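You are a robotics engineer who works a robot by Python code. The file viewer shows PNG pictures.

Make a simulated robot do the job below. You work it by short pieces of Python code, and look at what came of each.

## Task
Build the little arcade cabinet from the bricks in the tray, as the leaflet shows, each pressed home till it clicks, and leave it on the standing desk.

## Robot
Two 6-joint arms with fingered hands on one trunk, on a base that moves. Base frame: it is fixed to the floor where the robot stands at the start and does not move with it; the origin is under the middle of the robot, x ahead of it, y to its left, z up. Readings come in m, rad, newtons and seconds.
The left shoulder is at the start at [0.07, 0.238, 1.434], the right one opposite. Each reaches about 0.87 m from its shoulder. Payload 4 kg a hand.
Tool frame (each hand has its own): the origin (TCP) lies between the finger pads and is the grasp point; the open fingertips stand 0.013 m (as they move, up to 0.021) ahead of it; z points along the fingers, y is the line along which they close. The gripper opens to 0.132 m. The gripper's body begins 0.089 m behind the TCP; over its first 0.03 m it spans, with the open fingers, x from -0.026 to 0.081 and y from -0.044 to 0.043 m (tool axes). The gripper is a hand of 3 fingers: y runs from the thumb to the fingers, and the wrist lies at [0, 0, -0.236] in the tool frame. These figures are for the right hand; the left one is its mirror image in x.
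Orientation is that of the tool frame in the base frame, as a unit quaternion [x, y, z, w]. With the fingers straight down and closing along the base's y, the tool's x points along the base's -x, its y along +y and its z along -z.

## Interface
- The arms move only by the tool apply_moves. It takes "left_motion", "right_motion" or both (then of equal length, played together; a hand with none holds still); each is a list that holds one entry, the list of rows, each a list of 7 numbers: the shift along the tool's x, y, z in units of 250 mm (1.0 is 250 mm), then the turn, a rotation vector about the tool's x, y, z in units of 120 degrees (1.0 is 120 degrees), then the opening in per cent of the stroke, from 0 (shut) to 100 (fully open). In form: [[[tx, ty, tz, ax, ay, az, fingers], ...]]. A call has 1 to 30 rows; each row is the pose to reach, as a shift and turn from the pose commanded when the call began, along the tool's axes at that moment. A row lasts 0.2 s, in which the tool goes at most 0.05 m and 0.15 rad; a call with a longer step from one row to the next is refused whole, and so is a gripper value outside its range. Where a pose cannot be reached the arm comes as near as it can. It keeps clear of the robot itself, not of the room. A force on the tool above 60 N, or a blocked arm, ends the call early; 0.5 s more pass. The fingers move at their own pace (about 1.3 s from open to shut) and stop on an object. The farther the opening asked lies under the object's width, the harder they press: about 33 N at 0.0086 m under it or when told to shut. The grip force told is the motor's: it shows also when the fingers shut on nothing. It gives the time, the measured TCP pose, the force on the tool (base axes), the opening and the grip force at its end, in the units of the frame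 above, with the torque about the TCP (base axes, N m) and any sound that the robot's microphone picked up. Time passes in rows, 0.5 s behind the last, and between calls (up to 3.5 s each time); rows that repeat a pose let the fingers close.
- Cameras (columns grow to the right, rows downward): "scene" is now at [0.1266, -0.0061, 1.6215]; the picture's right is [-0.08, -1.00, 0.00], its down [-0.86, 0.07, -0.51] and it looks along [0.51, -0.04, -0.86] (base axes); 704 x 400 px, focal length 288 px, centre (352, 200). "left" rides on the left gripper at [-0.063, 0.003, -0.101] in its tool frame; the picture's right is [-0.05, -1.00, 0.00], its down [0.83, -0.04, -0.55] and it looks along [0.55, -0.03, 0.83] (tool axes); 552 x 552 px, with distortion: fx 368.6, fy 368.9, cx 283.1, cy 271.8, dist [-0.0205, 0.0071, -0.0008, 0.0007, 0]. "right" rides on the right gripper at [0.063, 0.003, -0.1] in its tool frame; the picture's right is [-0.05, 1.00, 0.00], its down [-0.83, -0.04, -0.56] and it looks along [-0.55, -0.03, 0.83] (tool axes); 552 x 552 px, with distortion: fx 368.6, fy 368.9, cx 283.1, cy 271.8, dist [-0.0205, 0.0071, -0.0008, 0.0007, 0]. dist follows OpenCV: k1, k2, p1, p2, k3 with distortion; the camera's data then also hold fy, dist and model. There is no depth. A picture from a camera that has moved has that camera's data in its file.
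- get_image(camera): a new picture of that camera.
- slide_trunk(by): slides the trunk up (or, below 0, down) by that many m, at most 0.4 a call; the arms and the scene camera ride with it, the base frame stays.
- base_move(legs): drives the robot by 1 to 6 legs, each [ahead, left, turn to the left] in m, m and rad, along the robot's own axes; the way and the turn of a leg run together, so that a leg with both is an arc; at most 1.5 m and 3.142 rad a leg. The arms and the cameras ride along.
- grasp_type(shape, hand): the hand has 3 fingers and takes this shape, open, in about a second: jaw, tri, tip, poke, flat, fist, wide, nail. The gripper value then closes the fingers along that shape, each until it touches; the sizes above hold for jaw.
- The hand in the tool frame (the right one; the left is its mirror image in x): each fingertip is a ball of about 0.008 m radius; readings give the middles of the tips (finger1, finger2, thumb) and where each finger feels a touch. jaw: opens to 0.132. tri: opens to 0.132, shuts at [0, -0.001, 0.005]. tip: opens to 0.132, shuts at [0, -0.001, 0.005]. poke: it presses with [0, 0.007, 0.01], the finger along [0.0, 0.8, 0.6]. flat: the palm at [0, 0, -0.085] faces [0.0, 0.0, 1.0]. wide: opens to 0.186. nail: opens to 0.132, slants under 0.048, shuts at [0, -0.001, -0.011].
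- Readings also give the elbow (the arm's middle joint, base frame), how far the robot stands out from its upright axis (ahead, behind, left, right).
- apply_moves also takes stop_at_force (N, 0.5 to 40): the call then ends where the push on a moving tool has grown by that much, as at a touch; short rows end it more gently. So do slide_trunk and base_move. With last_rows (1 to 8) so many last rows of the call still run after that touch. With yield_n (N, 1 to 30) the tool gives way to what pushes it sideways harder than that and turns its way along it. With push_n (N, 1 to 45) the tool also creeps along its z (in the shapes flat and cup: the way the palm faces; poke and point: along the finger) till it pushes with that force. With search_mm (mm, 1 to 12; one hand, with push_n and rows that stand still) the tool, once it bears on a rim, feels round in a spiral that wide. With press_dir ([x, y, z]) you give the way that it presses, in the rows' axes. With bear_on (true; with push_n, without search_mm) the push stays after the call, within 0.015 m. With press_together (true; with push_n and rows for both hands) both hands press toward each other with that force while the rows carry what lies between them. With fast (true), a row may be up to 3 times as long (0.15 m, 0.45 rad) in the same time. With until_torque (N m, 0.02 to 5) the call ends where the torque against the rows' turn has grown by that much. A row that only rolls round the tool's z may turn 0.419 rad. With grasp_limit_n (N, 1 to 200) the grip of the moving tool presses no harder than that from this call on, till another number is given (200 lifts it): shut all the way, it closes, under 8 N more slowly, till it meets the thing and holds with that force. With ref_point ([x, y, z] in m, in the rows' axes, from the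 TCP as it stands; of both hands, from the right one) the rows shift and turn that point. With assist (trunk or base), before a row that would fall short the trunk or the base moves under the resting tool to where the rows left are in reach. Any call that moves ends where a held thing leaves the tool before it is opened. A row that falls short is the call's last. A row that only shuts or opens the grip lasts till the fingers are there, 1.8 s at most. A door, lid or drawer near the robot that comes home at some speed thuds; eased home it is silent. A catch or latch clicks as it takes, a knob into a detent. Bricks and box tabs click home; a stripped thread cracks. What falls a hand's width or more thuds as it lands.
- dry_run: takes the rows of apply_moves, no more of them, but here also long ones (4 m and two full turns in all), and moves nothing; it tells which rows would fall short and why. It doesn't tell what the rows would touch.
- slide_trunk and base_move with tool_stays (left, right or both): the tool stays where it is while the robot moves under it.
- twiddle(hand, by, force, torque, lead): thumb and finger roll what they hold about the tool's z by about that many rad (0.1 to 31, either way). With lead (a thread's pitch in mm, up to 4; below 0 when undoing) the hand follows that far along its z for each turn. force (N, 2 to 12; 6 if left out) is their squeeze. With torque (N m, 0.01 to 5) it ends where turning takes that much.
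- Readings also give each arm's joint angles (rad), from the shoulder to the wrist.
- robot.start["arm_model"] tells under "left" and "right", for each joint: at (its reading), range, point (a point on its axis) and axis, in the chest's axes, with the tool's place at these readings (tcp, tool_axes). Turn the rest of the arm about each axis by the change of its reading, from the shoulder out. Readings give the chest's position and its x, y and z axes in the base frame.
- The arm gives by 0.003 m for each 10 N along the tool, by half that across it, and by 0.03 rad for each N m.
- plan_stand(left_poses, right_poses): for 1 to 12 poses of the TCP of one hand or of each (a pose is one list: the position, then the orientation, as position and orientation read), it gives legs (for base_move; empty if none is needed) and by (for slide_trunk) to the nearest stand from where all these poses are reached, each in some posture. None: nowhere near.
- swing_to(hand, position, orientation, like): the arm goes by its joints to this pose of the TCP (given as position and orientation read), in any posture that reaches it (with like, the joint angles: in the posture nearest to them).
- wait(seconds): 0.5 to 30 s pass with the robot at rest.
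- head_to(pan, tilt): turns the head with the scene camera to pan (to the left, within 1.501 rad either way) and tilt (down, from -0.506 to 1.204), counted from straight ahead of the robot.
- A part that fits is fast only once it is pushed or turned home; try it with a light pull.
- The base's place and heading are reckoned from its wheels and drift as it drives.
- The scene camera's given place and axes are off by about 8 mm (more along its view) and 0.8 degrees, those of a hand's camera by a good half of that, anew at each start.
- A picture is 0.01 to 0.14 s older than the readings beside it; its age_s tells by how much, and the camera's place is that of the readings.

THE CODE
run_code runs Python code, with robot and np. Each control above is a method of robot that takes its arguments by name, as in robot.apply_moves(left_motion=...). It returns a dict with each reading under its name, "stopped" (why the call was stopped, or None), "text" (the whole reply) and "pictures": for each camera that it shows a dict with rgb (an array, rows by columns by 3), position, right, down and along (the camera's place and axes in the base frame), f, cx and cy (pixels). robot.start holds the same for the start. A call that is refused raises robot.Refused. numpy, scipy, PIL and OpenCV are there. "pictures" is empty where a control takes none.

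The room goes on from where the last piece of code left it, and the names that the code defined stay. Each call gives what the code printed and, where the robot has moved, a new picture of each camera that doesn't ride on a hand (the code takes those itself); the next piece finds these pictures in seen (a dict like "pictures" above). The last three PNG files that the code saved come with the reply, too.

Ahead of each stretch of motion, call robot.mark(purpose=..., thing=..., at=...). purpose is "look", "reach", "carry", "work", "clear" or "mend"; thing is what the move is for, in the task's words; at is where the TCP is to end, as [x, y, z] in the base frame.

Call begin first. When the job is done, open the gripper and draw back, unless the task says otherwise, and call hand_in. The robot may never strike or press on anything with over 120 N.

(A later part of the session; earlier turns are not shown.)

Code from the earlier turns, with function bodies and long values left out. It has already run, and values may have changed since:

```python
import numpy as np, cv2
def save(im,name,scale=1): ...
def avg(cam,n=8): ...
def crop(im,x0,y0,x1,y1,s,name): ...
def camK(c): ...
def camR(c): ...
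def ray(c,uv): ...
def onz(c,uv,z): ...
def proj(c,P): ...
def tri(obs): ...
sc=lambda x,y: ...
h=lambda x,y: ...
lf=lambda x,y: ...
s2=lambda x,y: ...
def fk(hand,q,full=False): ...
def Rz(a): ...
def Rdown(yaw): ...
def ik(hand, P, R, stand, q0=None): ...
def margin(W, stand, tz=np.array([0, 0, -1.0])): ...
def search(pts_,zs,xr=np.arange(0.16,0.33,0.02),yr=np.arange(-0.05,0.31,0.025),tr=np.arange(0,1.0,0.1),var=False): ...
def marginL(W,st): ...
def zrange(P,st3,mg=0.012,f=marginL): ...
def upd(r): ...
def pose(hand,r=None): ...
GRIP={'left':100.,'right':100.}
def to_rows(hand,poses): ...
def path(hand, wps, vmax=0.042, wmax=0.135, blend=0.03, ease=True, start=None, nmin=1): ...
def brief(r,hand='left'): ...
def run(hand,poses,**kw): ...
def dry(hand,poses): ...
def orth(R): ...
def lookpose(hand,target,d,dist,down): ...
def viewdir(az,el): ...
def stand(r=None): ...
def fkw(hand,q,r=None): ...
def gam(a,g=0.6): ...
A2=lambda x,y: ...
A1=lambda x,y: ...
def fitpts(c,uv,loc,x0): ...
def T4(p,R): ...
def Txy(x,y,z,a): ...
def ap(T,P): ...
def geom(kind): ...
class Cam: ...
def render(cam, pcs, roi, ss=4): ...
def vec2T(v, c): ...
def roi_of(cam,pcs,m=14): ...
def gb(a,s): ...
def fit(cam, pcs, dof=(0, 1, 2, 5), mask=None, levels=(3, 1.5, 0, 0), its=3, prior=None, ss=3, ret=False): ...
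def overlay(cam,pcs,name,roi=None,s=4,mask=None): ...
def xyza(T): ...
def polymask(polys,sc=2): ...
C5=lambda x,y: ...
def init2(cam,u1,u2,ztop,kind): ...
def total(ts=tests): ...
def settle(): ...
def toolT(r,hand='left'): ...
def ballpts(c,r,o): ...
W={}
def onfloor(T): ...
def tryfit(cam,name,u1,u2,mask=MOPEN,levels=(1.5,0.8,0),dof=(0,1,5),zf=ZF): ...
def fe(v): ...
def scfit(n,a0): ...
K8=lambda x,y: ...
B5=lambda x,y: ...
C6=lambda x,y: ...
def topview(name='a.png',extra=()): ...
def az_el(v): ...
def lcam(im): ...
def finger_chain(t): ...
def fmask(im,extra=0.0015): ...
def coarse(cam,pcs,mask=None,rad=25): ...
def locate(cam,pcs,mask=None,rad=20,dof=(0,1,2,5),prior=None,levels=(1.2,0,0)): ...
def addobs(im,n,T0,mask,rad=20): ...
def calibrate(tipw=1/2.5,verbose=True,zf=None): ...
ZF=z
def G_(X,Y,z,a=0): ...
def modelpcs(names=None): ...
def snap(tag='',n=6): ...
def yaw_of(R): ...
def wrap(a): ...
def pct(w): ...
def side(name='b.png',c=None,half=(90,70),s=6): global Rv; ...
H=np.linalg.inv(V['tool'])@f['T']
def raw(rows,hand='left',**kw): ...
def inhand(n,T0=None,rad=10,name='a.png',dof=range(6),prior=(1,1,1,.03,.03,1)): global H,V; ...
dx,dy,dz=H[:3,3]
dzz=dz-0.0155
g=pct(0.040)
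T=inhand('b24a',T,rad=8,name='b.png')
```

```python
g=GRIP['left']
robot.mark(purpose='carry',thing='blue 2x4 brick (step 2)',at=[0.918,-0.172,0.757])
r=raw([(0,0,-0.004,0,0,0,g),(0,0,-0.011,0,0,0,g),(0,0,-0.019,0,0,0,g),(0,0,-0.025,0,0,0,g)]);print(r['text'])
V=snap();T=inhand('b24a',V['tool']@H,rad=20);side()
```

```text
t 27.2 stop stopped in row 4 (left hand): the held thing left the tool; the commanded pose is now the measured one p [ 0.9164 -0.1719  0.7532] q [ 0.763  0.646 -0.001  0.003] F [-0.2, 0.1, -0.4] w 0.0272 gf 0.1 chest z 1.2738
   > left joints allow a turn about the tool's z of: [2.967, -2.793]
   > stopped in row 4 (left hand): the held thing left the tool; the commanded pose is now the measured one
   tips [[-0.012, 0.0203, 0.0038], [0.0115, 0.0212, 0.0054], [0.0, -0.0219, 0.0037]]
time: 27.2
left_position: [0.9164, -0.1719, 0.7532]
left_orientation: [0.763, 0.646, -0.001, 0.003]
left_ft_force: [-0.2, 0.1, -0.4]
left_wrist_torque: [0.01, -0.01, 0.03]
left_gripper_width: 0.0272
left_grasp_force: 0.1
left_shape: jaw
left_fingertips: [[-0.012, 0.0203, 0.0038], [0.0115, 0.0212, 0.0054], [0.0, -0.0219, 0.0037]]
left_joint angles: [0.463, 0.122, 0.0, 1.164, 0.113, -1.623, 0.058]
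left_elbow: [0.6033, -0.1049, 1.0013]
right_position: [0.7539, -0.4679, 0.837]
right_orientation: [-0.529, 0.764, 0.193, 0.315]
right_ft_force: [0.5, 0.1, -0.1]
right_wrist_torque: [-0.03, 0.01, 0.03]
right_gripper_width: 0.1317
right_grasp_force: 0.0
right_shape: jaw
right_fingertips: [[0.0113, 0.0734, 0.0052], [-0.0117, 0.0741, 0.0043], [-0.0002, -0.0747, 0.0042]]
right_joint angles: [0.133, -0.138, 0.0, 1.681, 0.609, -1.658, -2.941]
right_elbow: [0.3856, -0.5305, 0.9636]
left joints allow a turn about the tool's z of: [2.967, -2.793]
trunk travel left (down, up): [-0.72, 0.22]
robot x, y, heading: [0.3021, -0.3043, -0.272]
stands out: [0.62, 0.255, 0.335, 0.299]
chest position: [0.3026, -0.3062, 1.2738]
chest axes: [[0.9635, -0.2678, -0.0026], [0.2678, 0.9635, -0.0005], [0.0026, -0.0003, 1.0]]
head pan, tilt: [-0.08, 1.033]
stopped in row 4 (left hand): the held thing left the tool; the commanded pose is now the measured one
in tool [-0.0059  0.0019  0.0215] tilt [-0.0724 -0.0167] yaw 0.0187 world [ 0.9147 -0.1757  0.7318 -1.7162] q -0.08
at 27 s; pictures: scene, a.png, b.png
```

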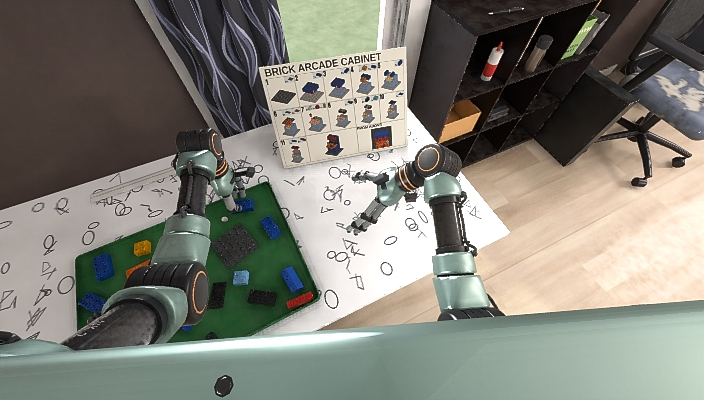

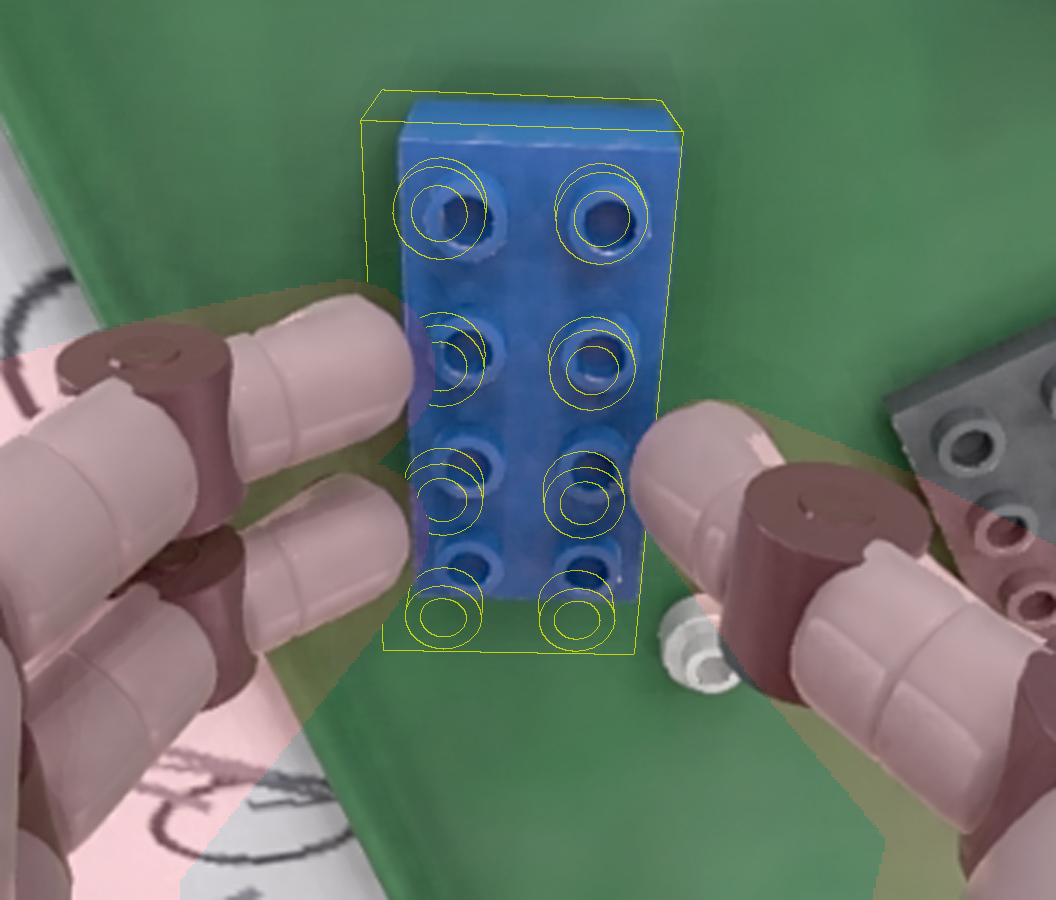

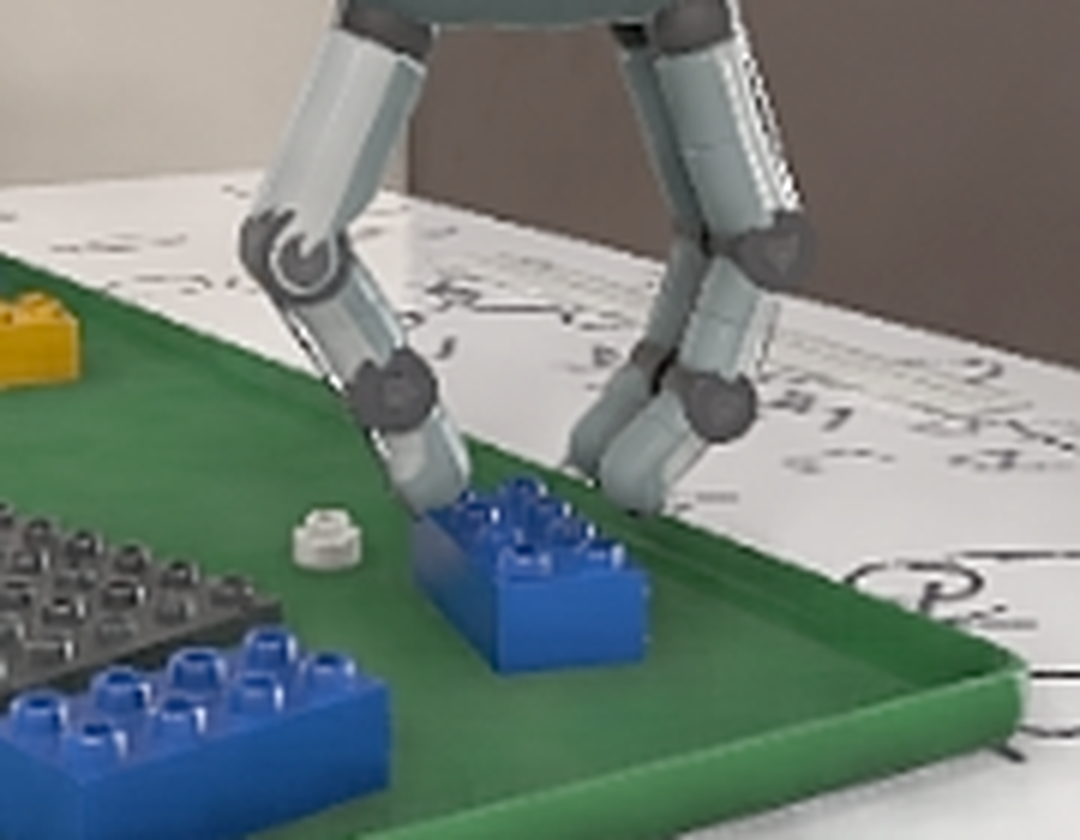

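```python
T=inhand('b24a',Txy(0.9165,-0.1715,ZF,-1.72),rad=14,name=None)
dx,dy,dz=H[:3,3];dzz=dz-0.0148;ya=wrap(np.arctan2(H[1,0],-H[0,0]))
robot.mark(purpose='mend',thing='blue 2x4 brick (step 2)',at=[0.916,-0.171,0.7315])
g=pct(0.040)
r=raw([(0,dy/2,0.002,0,0,0,g),(dx,dy+.0006,dzz*0.5,0,0,-ya,g),(dx,dy+.0006,dzz*0.9,0,0,-ya,g),(dx,dy+.0006,dzz,0,0,-ya,g)])
T=inhand('b24a',T,rad=8,name=None)
r=raw([(0,0,0,0,0,0,pct(0.029))])
def state(r): print('  t',r['time'],'F',r['left_ft_force'],'w',r['left_gripper_width'],'gf',r['left_grasp_force'],'tips',np.round(np.array(r['left_fingertips'])*1000,1).tolist(),'touch',r.get('left_touch'))
T=inhand('b24a',T,rad=8,name='a.png')
for i in range(3):
    r=upd(robot.wait(seconds=0.5));state(r);T=inhand('b24a',T,rad=8,name='b.png')
side('c.png')
```

```text
in tool [-0.0017 -0.0006  0.0375] tilt [-0.0147  0.0014] yaw 0.0231 world [ 0.9128 -0.1714  0.7158 -1.7119] q 0.62
t 28.5 stop None p [ 0.9151 -0.1733  0.7309] q [ 0.756  0.655 -0.002  0.001] F [0.5, -0.1, 0.9] w 0.0411 gf 0.1 chest z 1.2738
   > left joints allow a turn about the tool's z of: [2.967, -2.793]
   tips [[-0.0118, 0.0282, 0.0047], [0.0128, 0.0279, 0.0054], [-0.0001, -0.029, 0.0038]]
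in tool [ 0.0005 -0.0007  0.0147] tilt [-0.0134 -0.0014] yaw 0.0008 world [ 0.9134 -0.1724  0.7172 -1.7142] q 0.68
t 30.0 stop None p [ 0.9173 -0.1731  0.7327] q [0.756 0.654 0.    0.003] F [1.7, -0.7, 6.2] w 0.0272 gf 2.6 chest z 1.2737
   > left_mean force: [-0.03, 0.04, 2.13]
   > left_touch: [[-0.0113, 0.0163, 0.0039], [0.012, 0.0175, 0.0041], [-0.0001, -0.0152, 0.0034]]
   > right_mean force: [0.11, 0.19, -0.08]
   > left joints allow a turn about the tool's z of: [2.967, -2.793]
   tips [[-0.0124, 0.02, 0.0051], [0.0127, 0.0214, 0.004], [0.0002, -0.0199, 0.0026]]
in tool [0.0005 0.0011 0.0172] tilt [-0.0152  0.003 ] yaw -0.0288 world [ 0.9166 -0.1713  0.7164 -1.7453] q 0.66
  t 30.5 F [-0.1, -0.7, 3.8] w 0.0295 gf 1.3 tips [[-12.3, 22.0, 5.2], [12.5, 23.6, 4.6], [0.3, -22.3, 3.7]] touch None
in tool [0.0008 0.0011 0.0166] tilt [-0.0148  0.0029] yaw -0.0261 world [ 0.9151 -0.1716  0.7153 -1.7422] q 0.65
  t 31.0 F [-0.2, -0.1, 2.9] w 0.0288 gf 1.3 tips [[-12.3, 22.0, 5.2], [12.4, 22.6, 4.8], [0.2, -23.0, 4.7]] touch None
in tool [0.0007 0.0006 0.0156] tilt [-0.0145  0.0029] yaw -0.0185 world [ 0.9153 -0.1727  0.7171 -1.7358] q 0.66
  t 31.5 F [1.0, -1.6, 0.8] w 0.0286 gf 1.2 tips [[-12.3, 22.0, 5.2], [12.1, 22.6, 4.8], [0.2, -23.0, 4.7]] touch None
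in tool [0.0006 0.0006 0.0155] tilt [-0.0141 -0.    ] yaw -0.0176 world [ 0.9154 -0.1727  0.7172 -1.7345] q 0.65
at 31 s; pictures: scene, a.png, b.png, c.png
```

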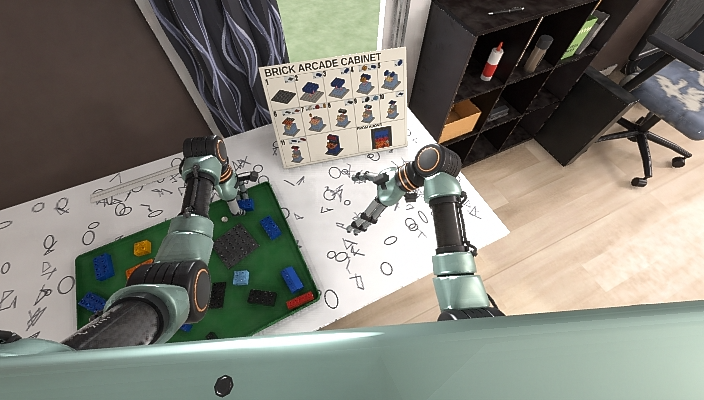

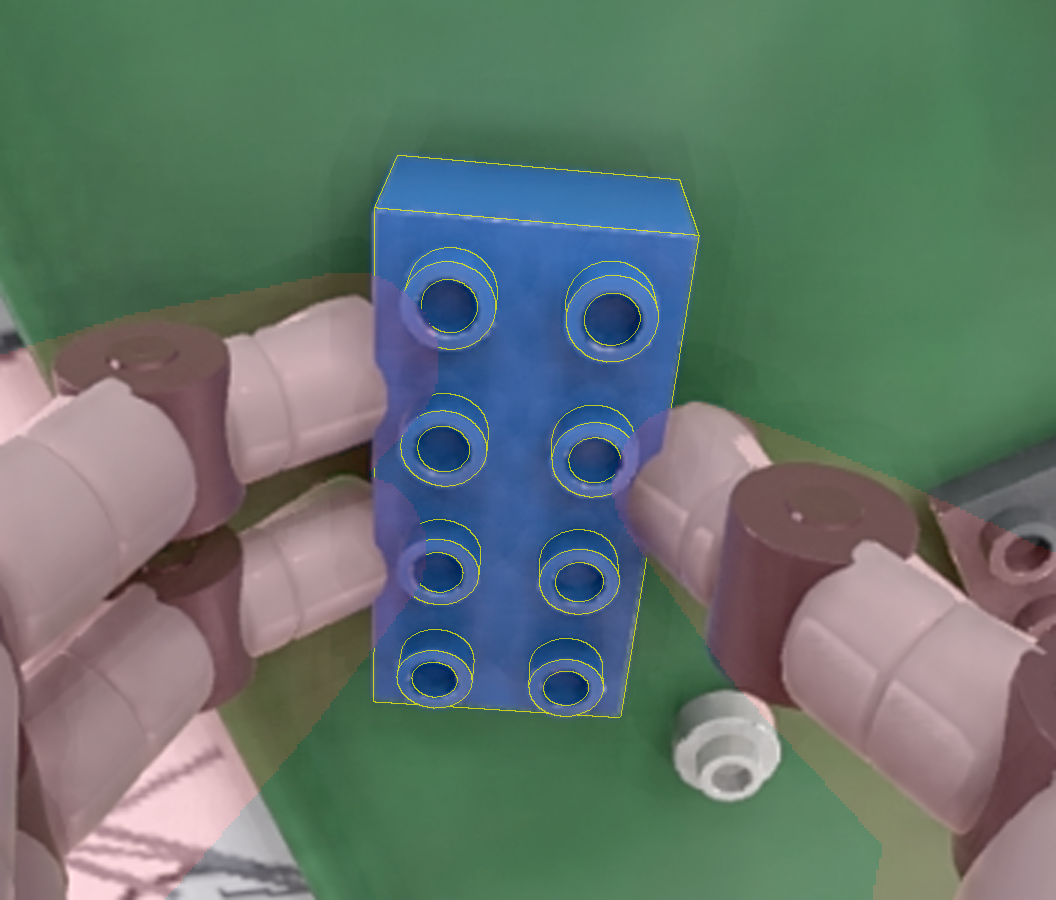

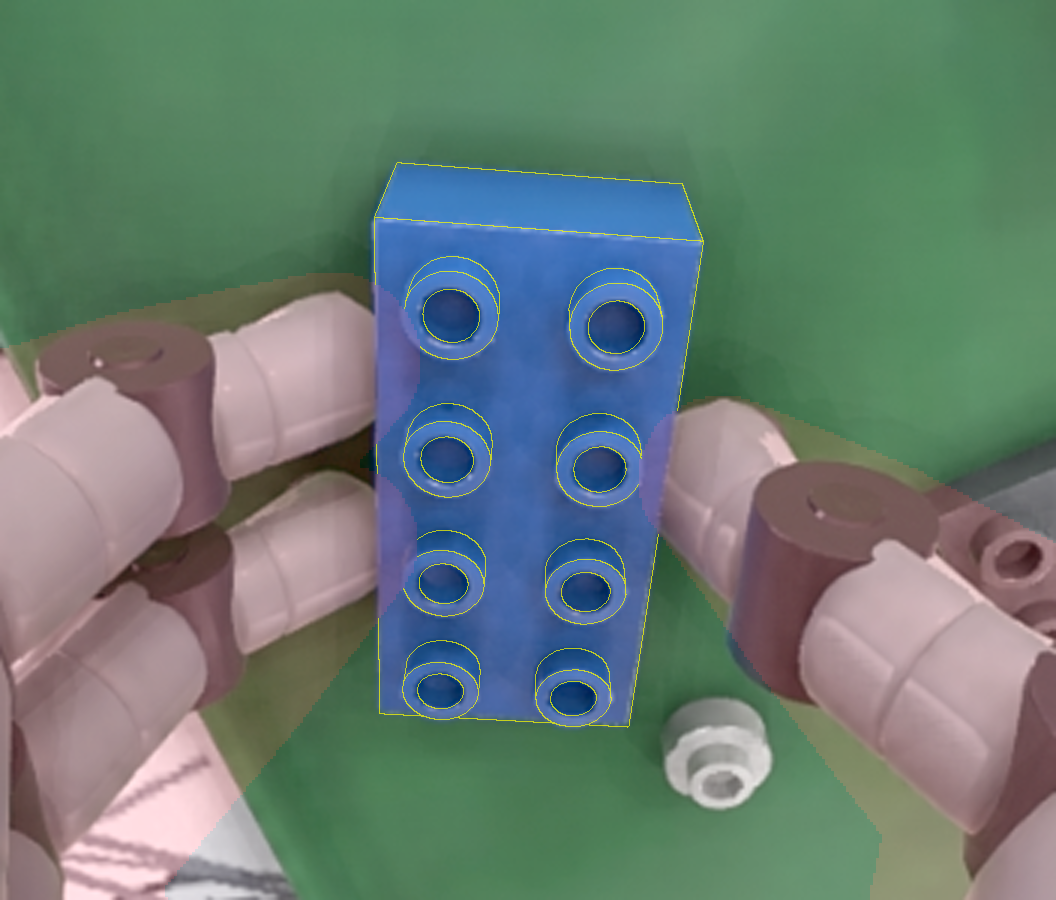

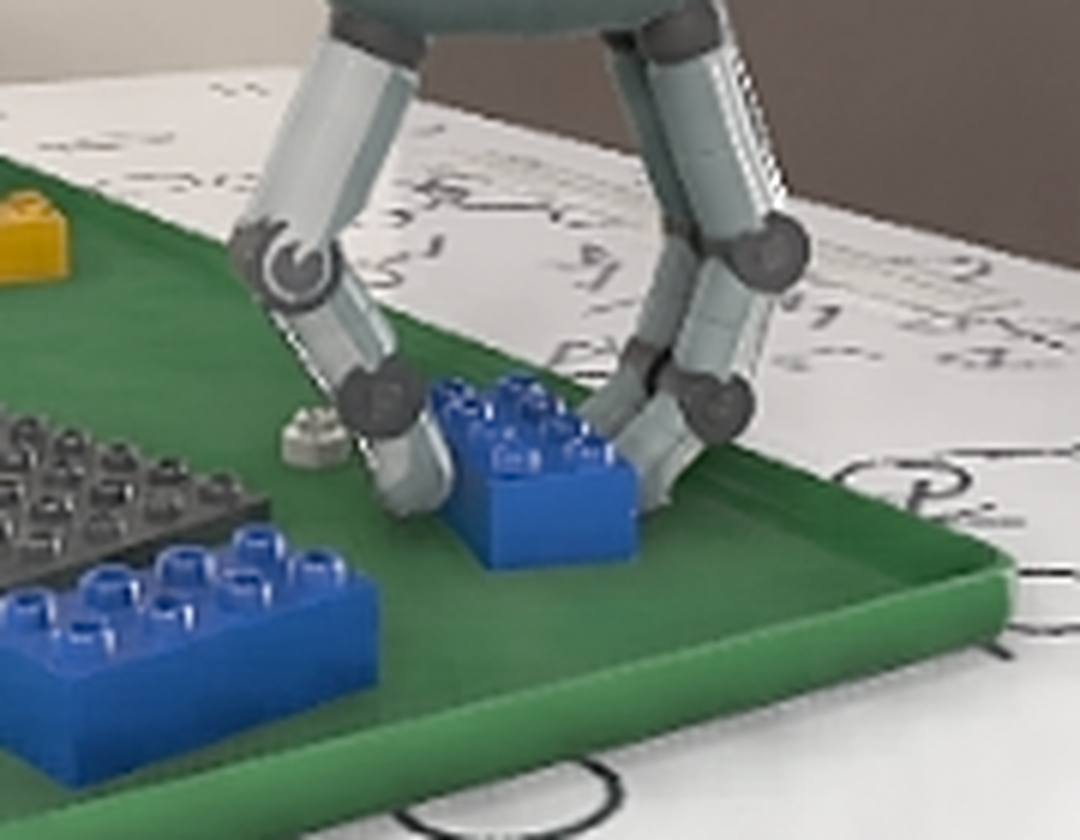

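```python
g=GRIP['left']
robot.mark(purpose='carry',thing='blue 2x4 brick (step 2)',at=[0.915,-0.172,0.752])
r=raw([(0,0,-0.003,0,0,0,g),(0,0,-0.008,0,0,0,g),(0,0,-0.014,0,0,0,g),(0,0,-0.020,0,0,0,g)]);state(r)
V=snap();T=inhand('b24a',V['tool']@H,rad=20);side()
```

```text
t 32.9 stop stopped in row 4 (left hand): the held thing left the tool; the commanded pose is now the measured one p [ 0.9162 -0.1731  0.7499] q [ 0.756  0.655 -0.001  0.002] F [0.7, -0.6, 0.1] w 0.0285 gf 0.2 chest z 1.2749
   > left joints allow a turn about the tool's z of: [2.967, -2.793]
   > stopped in row 4 (left hand): the held thing left the tool; the commanded pose is now the measured one
   tips [[-0.0119, 0.0232, 0.0059], [0.0121, 0.0226, 0.0048], [0.0, -0.0239, 0.0034]]
  t 32.9 F [0.7, -0.6, 0.1] w 0.0285 gf 0.2 tips [[-11.9, 23.2, 5.9], [12.1, 22.6, 4.8], [0.0, -23.9, 3.4]] touch None
in tool [-0.004   0.0025  0.0183] tilt [-0.0167  0.0003] yaw -0.0158 world [ 0.9152 -0.176   0.732  -1.7335] q 0.01
at 33 s; pictures: scene, a.png, b.png
```

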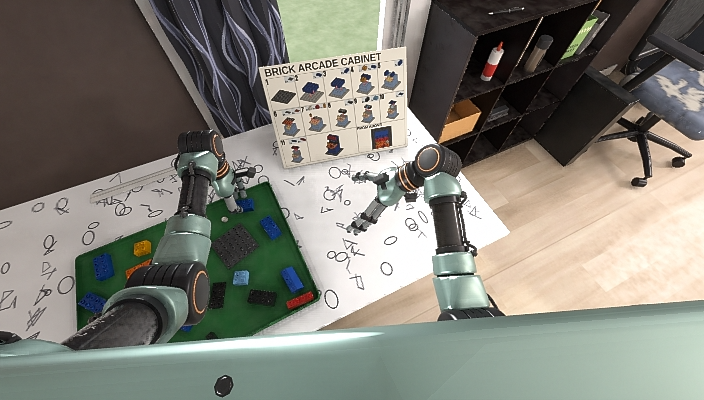

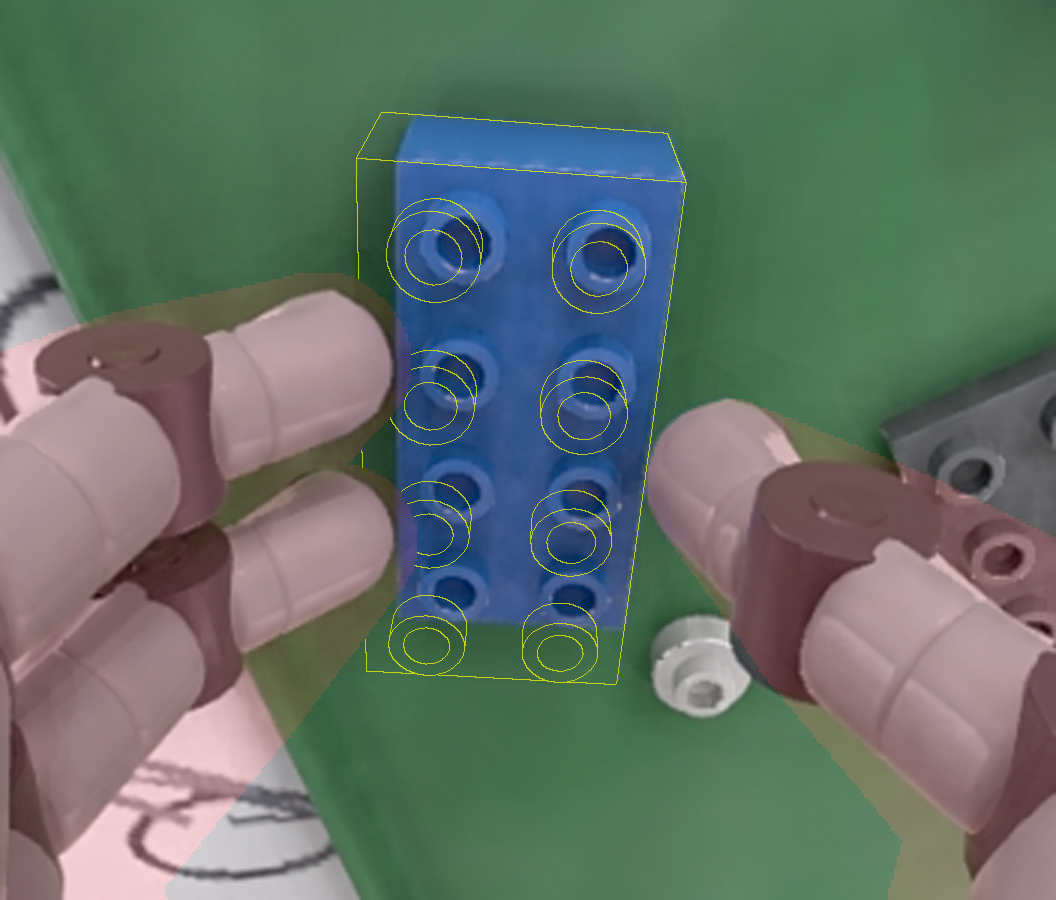

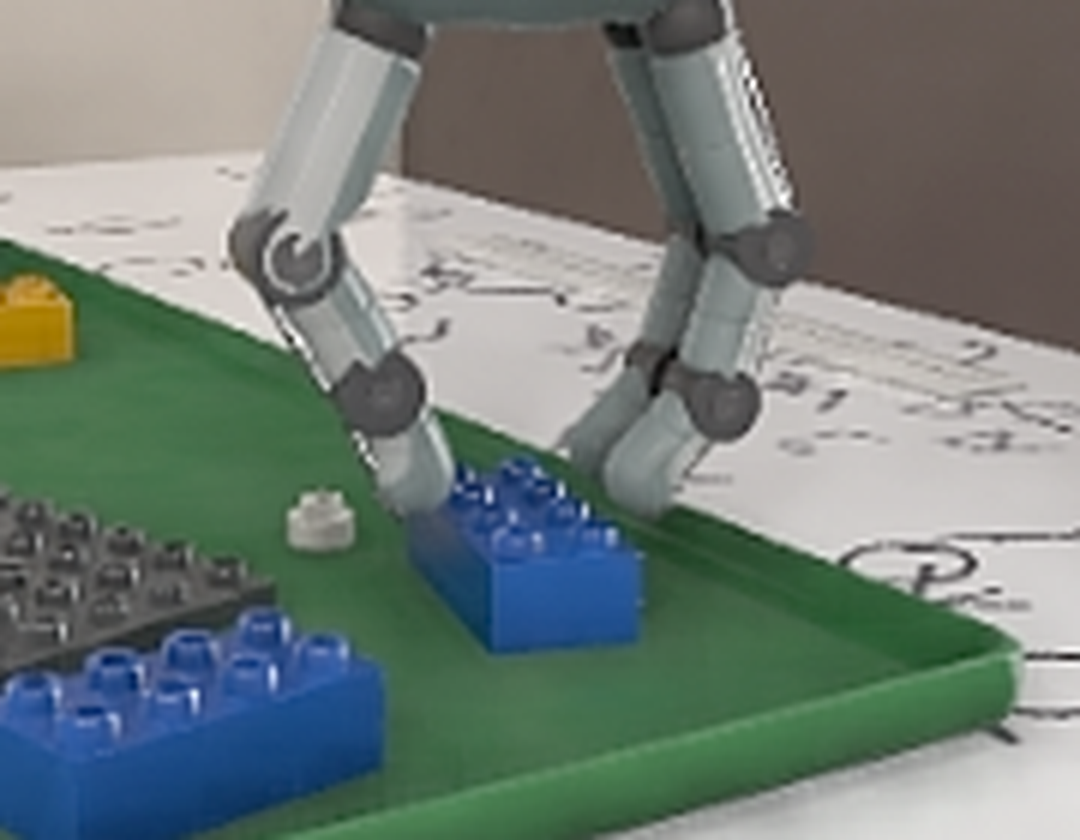

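```python
T=inhand('b24a',Txy(0.915,-0.1725,ZF,-1.735),rad=14,name=None);W['b24a']=T
robot.mark(purpose='mend',thing='blue 2x4 brick (step 2)',at=[0.916,-0.173,0.76])
r=raw([(0,0,-0.01,0,0,0,GRIP['left'])])
r=upd(robot.grasp_type(shape='nail',hand='left'));state(r)
r=raw([(0,0,0,0,0,0,pct(0.044))]);state(r)
V=snap();crop(gam(V['rgb']),50,100,502,400,2.5,'a.png');side()
```

```text
in tool [-0.0002  0.0003  0.0336] tilt [-0.0148  0.002 ] yaw -0.0107 world [ 0.9135 -0.1721  0.7166 -1.7283] q 0.65
t 33.6 stop None p [ 0.9153 -0.1727  0.7603] q [ 0.756  0.655 -0.001  0.002] F [-0.2, 0.2, 0.9] w 0.028 gf 0.1 chest z 1.2749
   > left joints allow a turn about the tool's z of: [2.967, -2.793]
   tips [[-0.0119, 0.0232, 0.0059], [0.0124, 0.0222, 0.0047], [0.0, -0.0239, 0.0034]]
  t 34.5 F [-0.5, 1.0, 0.1] w 0.1233 gf 0.1 tips [[-12.0, 73.1, 5.9], [12.3, 71.8, 5.1], [-0.4, -72.2, 4.7]] touch None
t 37.1 stop None p [ 0.9145 -0.1716  0.7615] q [ 0.756  0.655 -0.001  0.002] F [0.7, 0.4, -0.5] w 0.0416 gf 0.1 chest z 1.2749
   > left_mean force: [0.02, 0.11, -0.1]
   > right_mean force: [-0.03, -0.06, 0.02]
   > left joints allow a turn about the tool's z of: [2.967, -2.793]
   tips [[-0.0119, 0.0282, -0.011], [0.0122, 0.028, -0.0111], [-0.0005, -0.0313, -0.0108]]
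  t 37.1 F [0.7, 0.4, -0.5] w 0.0416 gf 0.1 tips [[-11.9, 28.2, -11.0], [12.2, 28.0, -11.1], [-0.5, -31.3, -10.8]] touch None
at 37 s; pictures: scene, a.png, b.png
```

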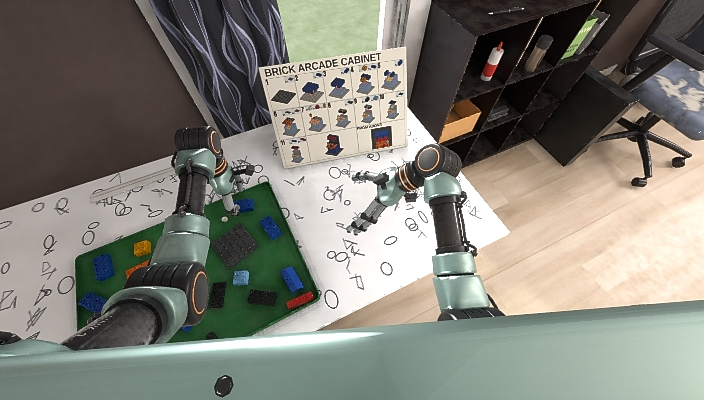

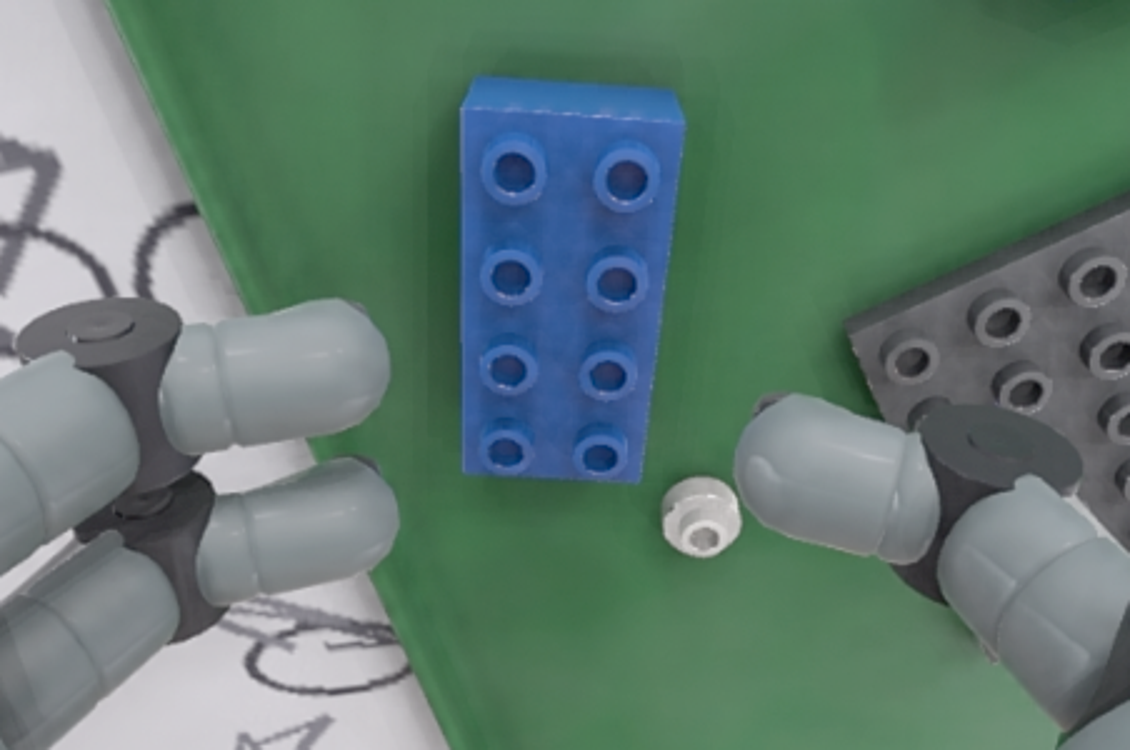

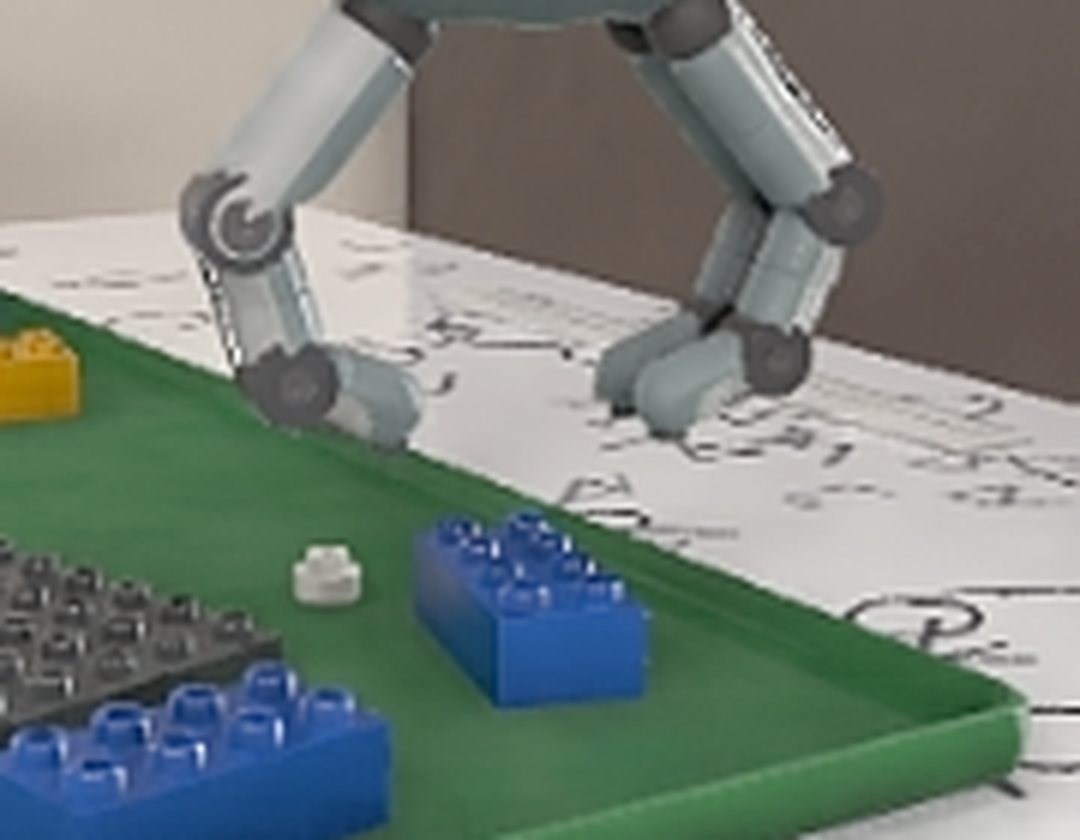

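```python
T=inhand('b24a',W['b24a'],rad=6,name=None)
dx,dy,dz=H[:3,3];dzz=dz-0.0015;ya=wrap(np.arctan2(H[1,0],-H[0,0]));g=GRIP['left']
robot.mark(purpose='mend',thing='blue 2x4 brick (step 2)',at=[0.914,-0.172,0.718])
r=raw([(dx*min(1,2*s),(dy+.001)*min(1,2*s),dzz*s,0,0,-ya*min(1,2*s),g) for s in (0.12,0.3,0.5,0.7,0.85,0.95,1)],stop_at_force=4)
T=inhand('b24a',T,rad=8,name=None);side('c.png')
if r['stopped'] is None:
    r=raw([(0,0,0,0,0,0,0)],grasp_limit_n=5);state(r)
    T=inhand('b24a',T,rad=8,name='a.png');side('b.png')
```

```text
in tool [-0.0006  0.0007  0.0447] tilt [-0.0143  0.0002] yaw -0.0108 world [ 0.9133 -0.1718  0.7176 -1.7276] q 0.71
t 39.4 stop None p [ 0.917  -0.1731  0.7166] q [ 0.759  0.651 -0.002  0.002] F [0.2, -0.1, 0.4] w 0.0428 gf 0.1 chest z 1.2749
   > left joints allow a turn about the tool's z of: [2.967, -2.793]
   tips [[-0.0115, 0.0303, -0.011], [0.012, 0.0302, -0.0107], [0.0007, -0.031, -0.012]]
in tool [-0.0004 -0.0013  0.0007] tilt [-0.0136  0.0021] yaw -0.0013 world [ 0.9126 -0.172   0.7169 -1.7245] q 0.66
t 40.8 stop None p [ 0.9173 -0.1733  0.7184] q [ 0.759  0.651 -0.002  0.002] F [-0.2, 0.9, 1.7] w 0.0213 gf 5.1 chest z 1.2749
   > left_mean force: [0.46, 0.1, 1.38]
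   > right_mean force: [-0.14, -0.03, -0.03]
   > left joints allow a turn about the tool's z of: [2.967, -2.793]
   tips [[-0.012, 0.0157, -0.0096], [0.0119, 0.0167, -0.0101], [-0.0002, -0.0265, -0.0122]]
  t 40.8 F [-0.2, 0.9, 1.7] w 0.0213 gf 5.1 tips [[-12.0, 15.7, -9.6], [11.9, 16.7, -10.1], [-0.2, -26.5, -12.2]] touch None
in tool [ 0.0001 -0.0038  0.0019] tilt [-0.0148 -0.0006] yaw -0.0018 world [ 0.9112 -0.1693  0.7168 -1.7263] q 0.63
at 41 s; pictures: scene, c.png, a.png, b.png
```

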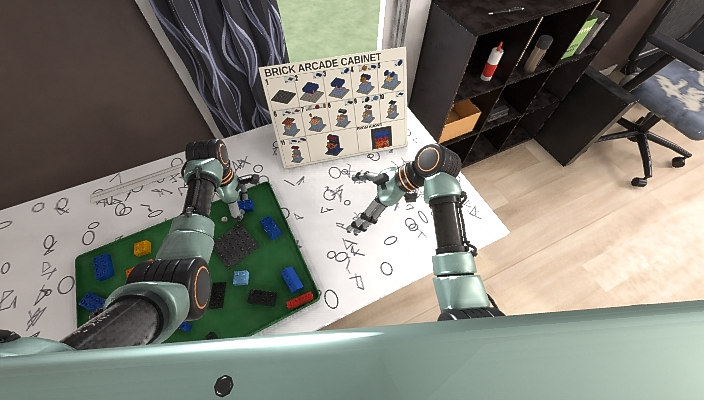

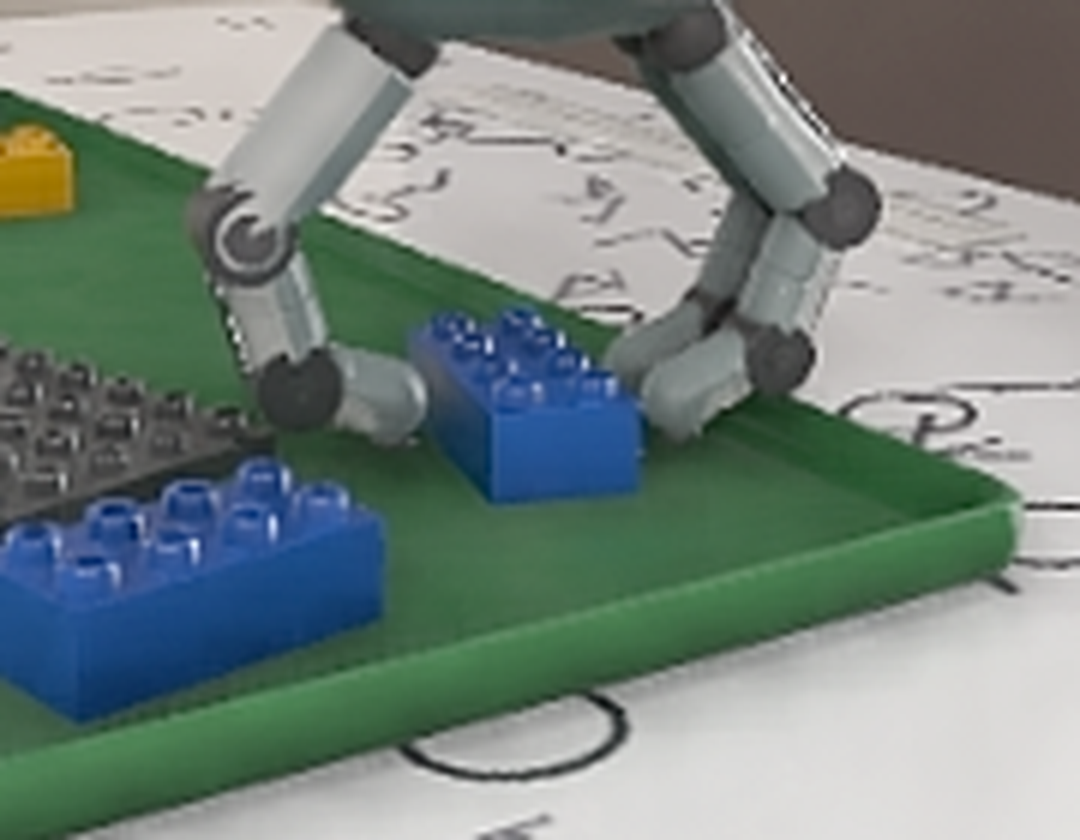

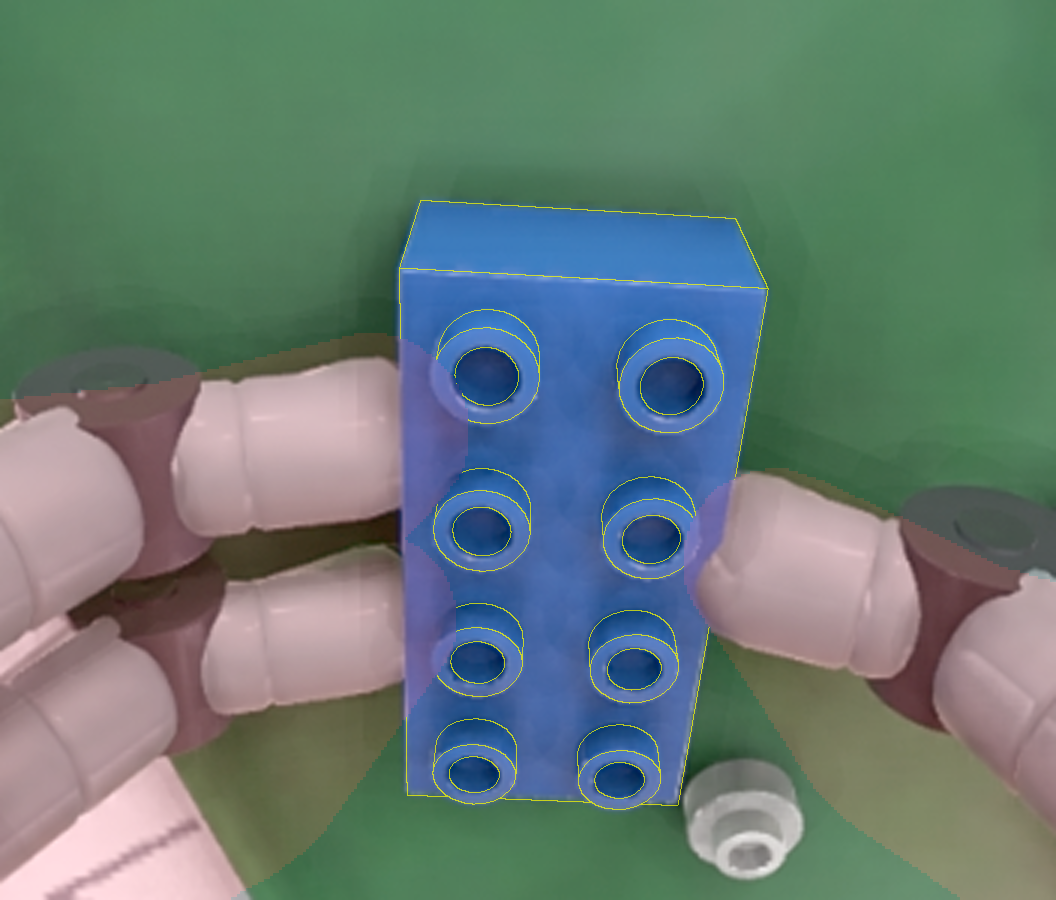

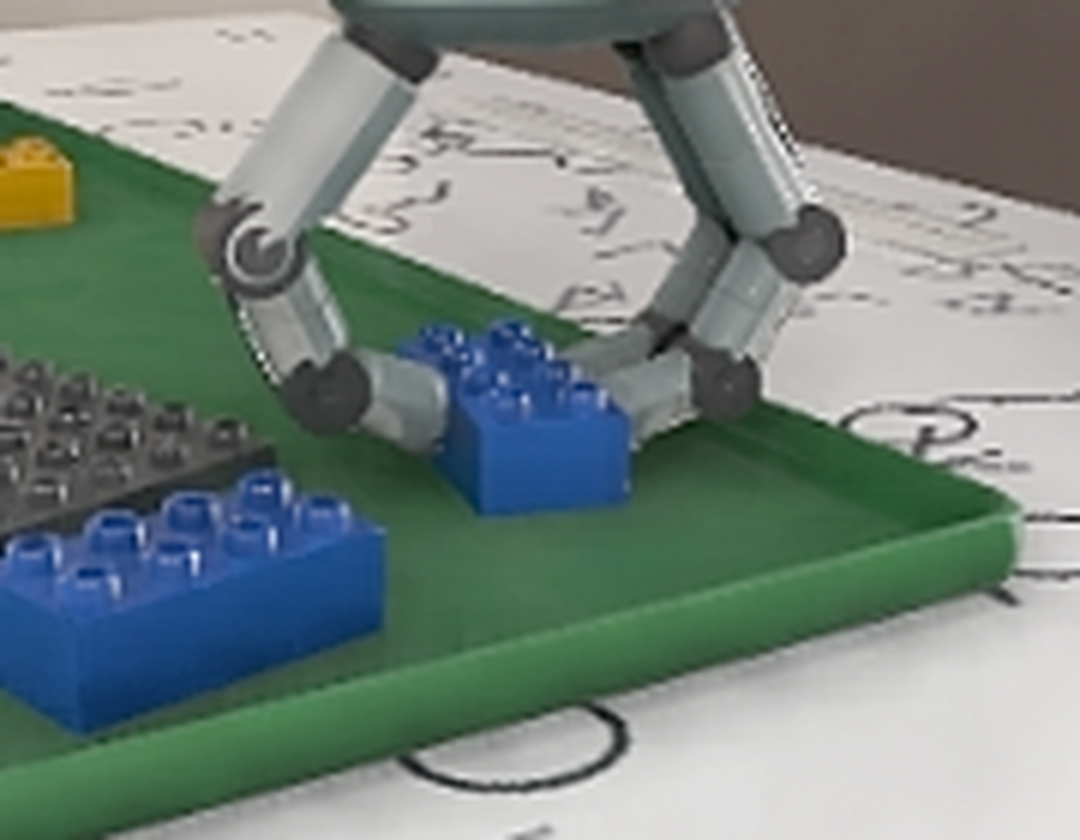

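```python
robot.mark(purpose='carry',thing='blue 2x4 brick (step 2)',at=[0.915,-0.172,0.74])
Hprev=H.copy()
r=raw([(0,0,-0.004,0,0,0,0),(0,0,-0.010,0,0,0,0)]);state(r)
V=snap();T=inhand('b24a',V['tool']@Hprev,rad=14);side()
```

```text
t 41.6 stop None p [ 0.9161 -0.174   0.7268] q [ 0.759  0.651 -0.002  0.002] F [0.3, 0.5, -0.7] w 0.021 gf 5.1 chest z 1.2749
   > left_touch: [[-0.0122, 0.0131, -0.0052], [0.0098, 0.0135, -0.0033], [0.0002, -0.0178, -0.0097]]
   > left joints allow a turn about the tool's z of: [2.967, -2.793]
   tips [[-0.0118, 0.0175, -0.0096], [0.0119, 0.0167, -0.0101], [0.0008, -0.0211, -0.012]]
  t 41.6 F [0.3, 0.5, -0.7] w 0.021 gf 5.1 tips [[-11.8, 17.5, -9.6], [11.9, 16.7, -10.1], [0.8, -21.1, -12.0]] touch [[-0.0122, 0.0131, -0.0052], [0.0098, 0.0135, -0.0033], [0.0002, -0.0178, -0.0097]]
in tool [ 0.0002 -0.0037  0.002 ] tilt [-0.0137  0.131 ] yaw 0.002 world [ 0.9115 -0.1734  0.726  -1.7212] q 0.64
at 42 s; pictures: scene, a.png, b.png
```

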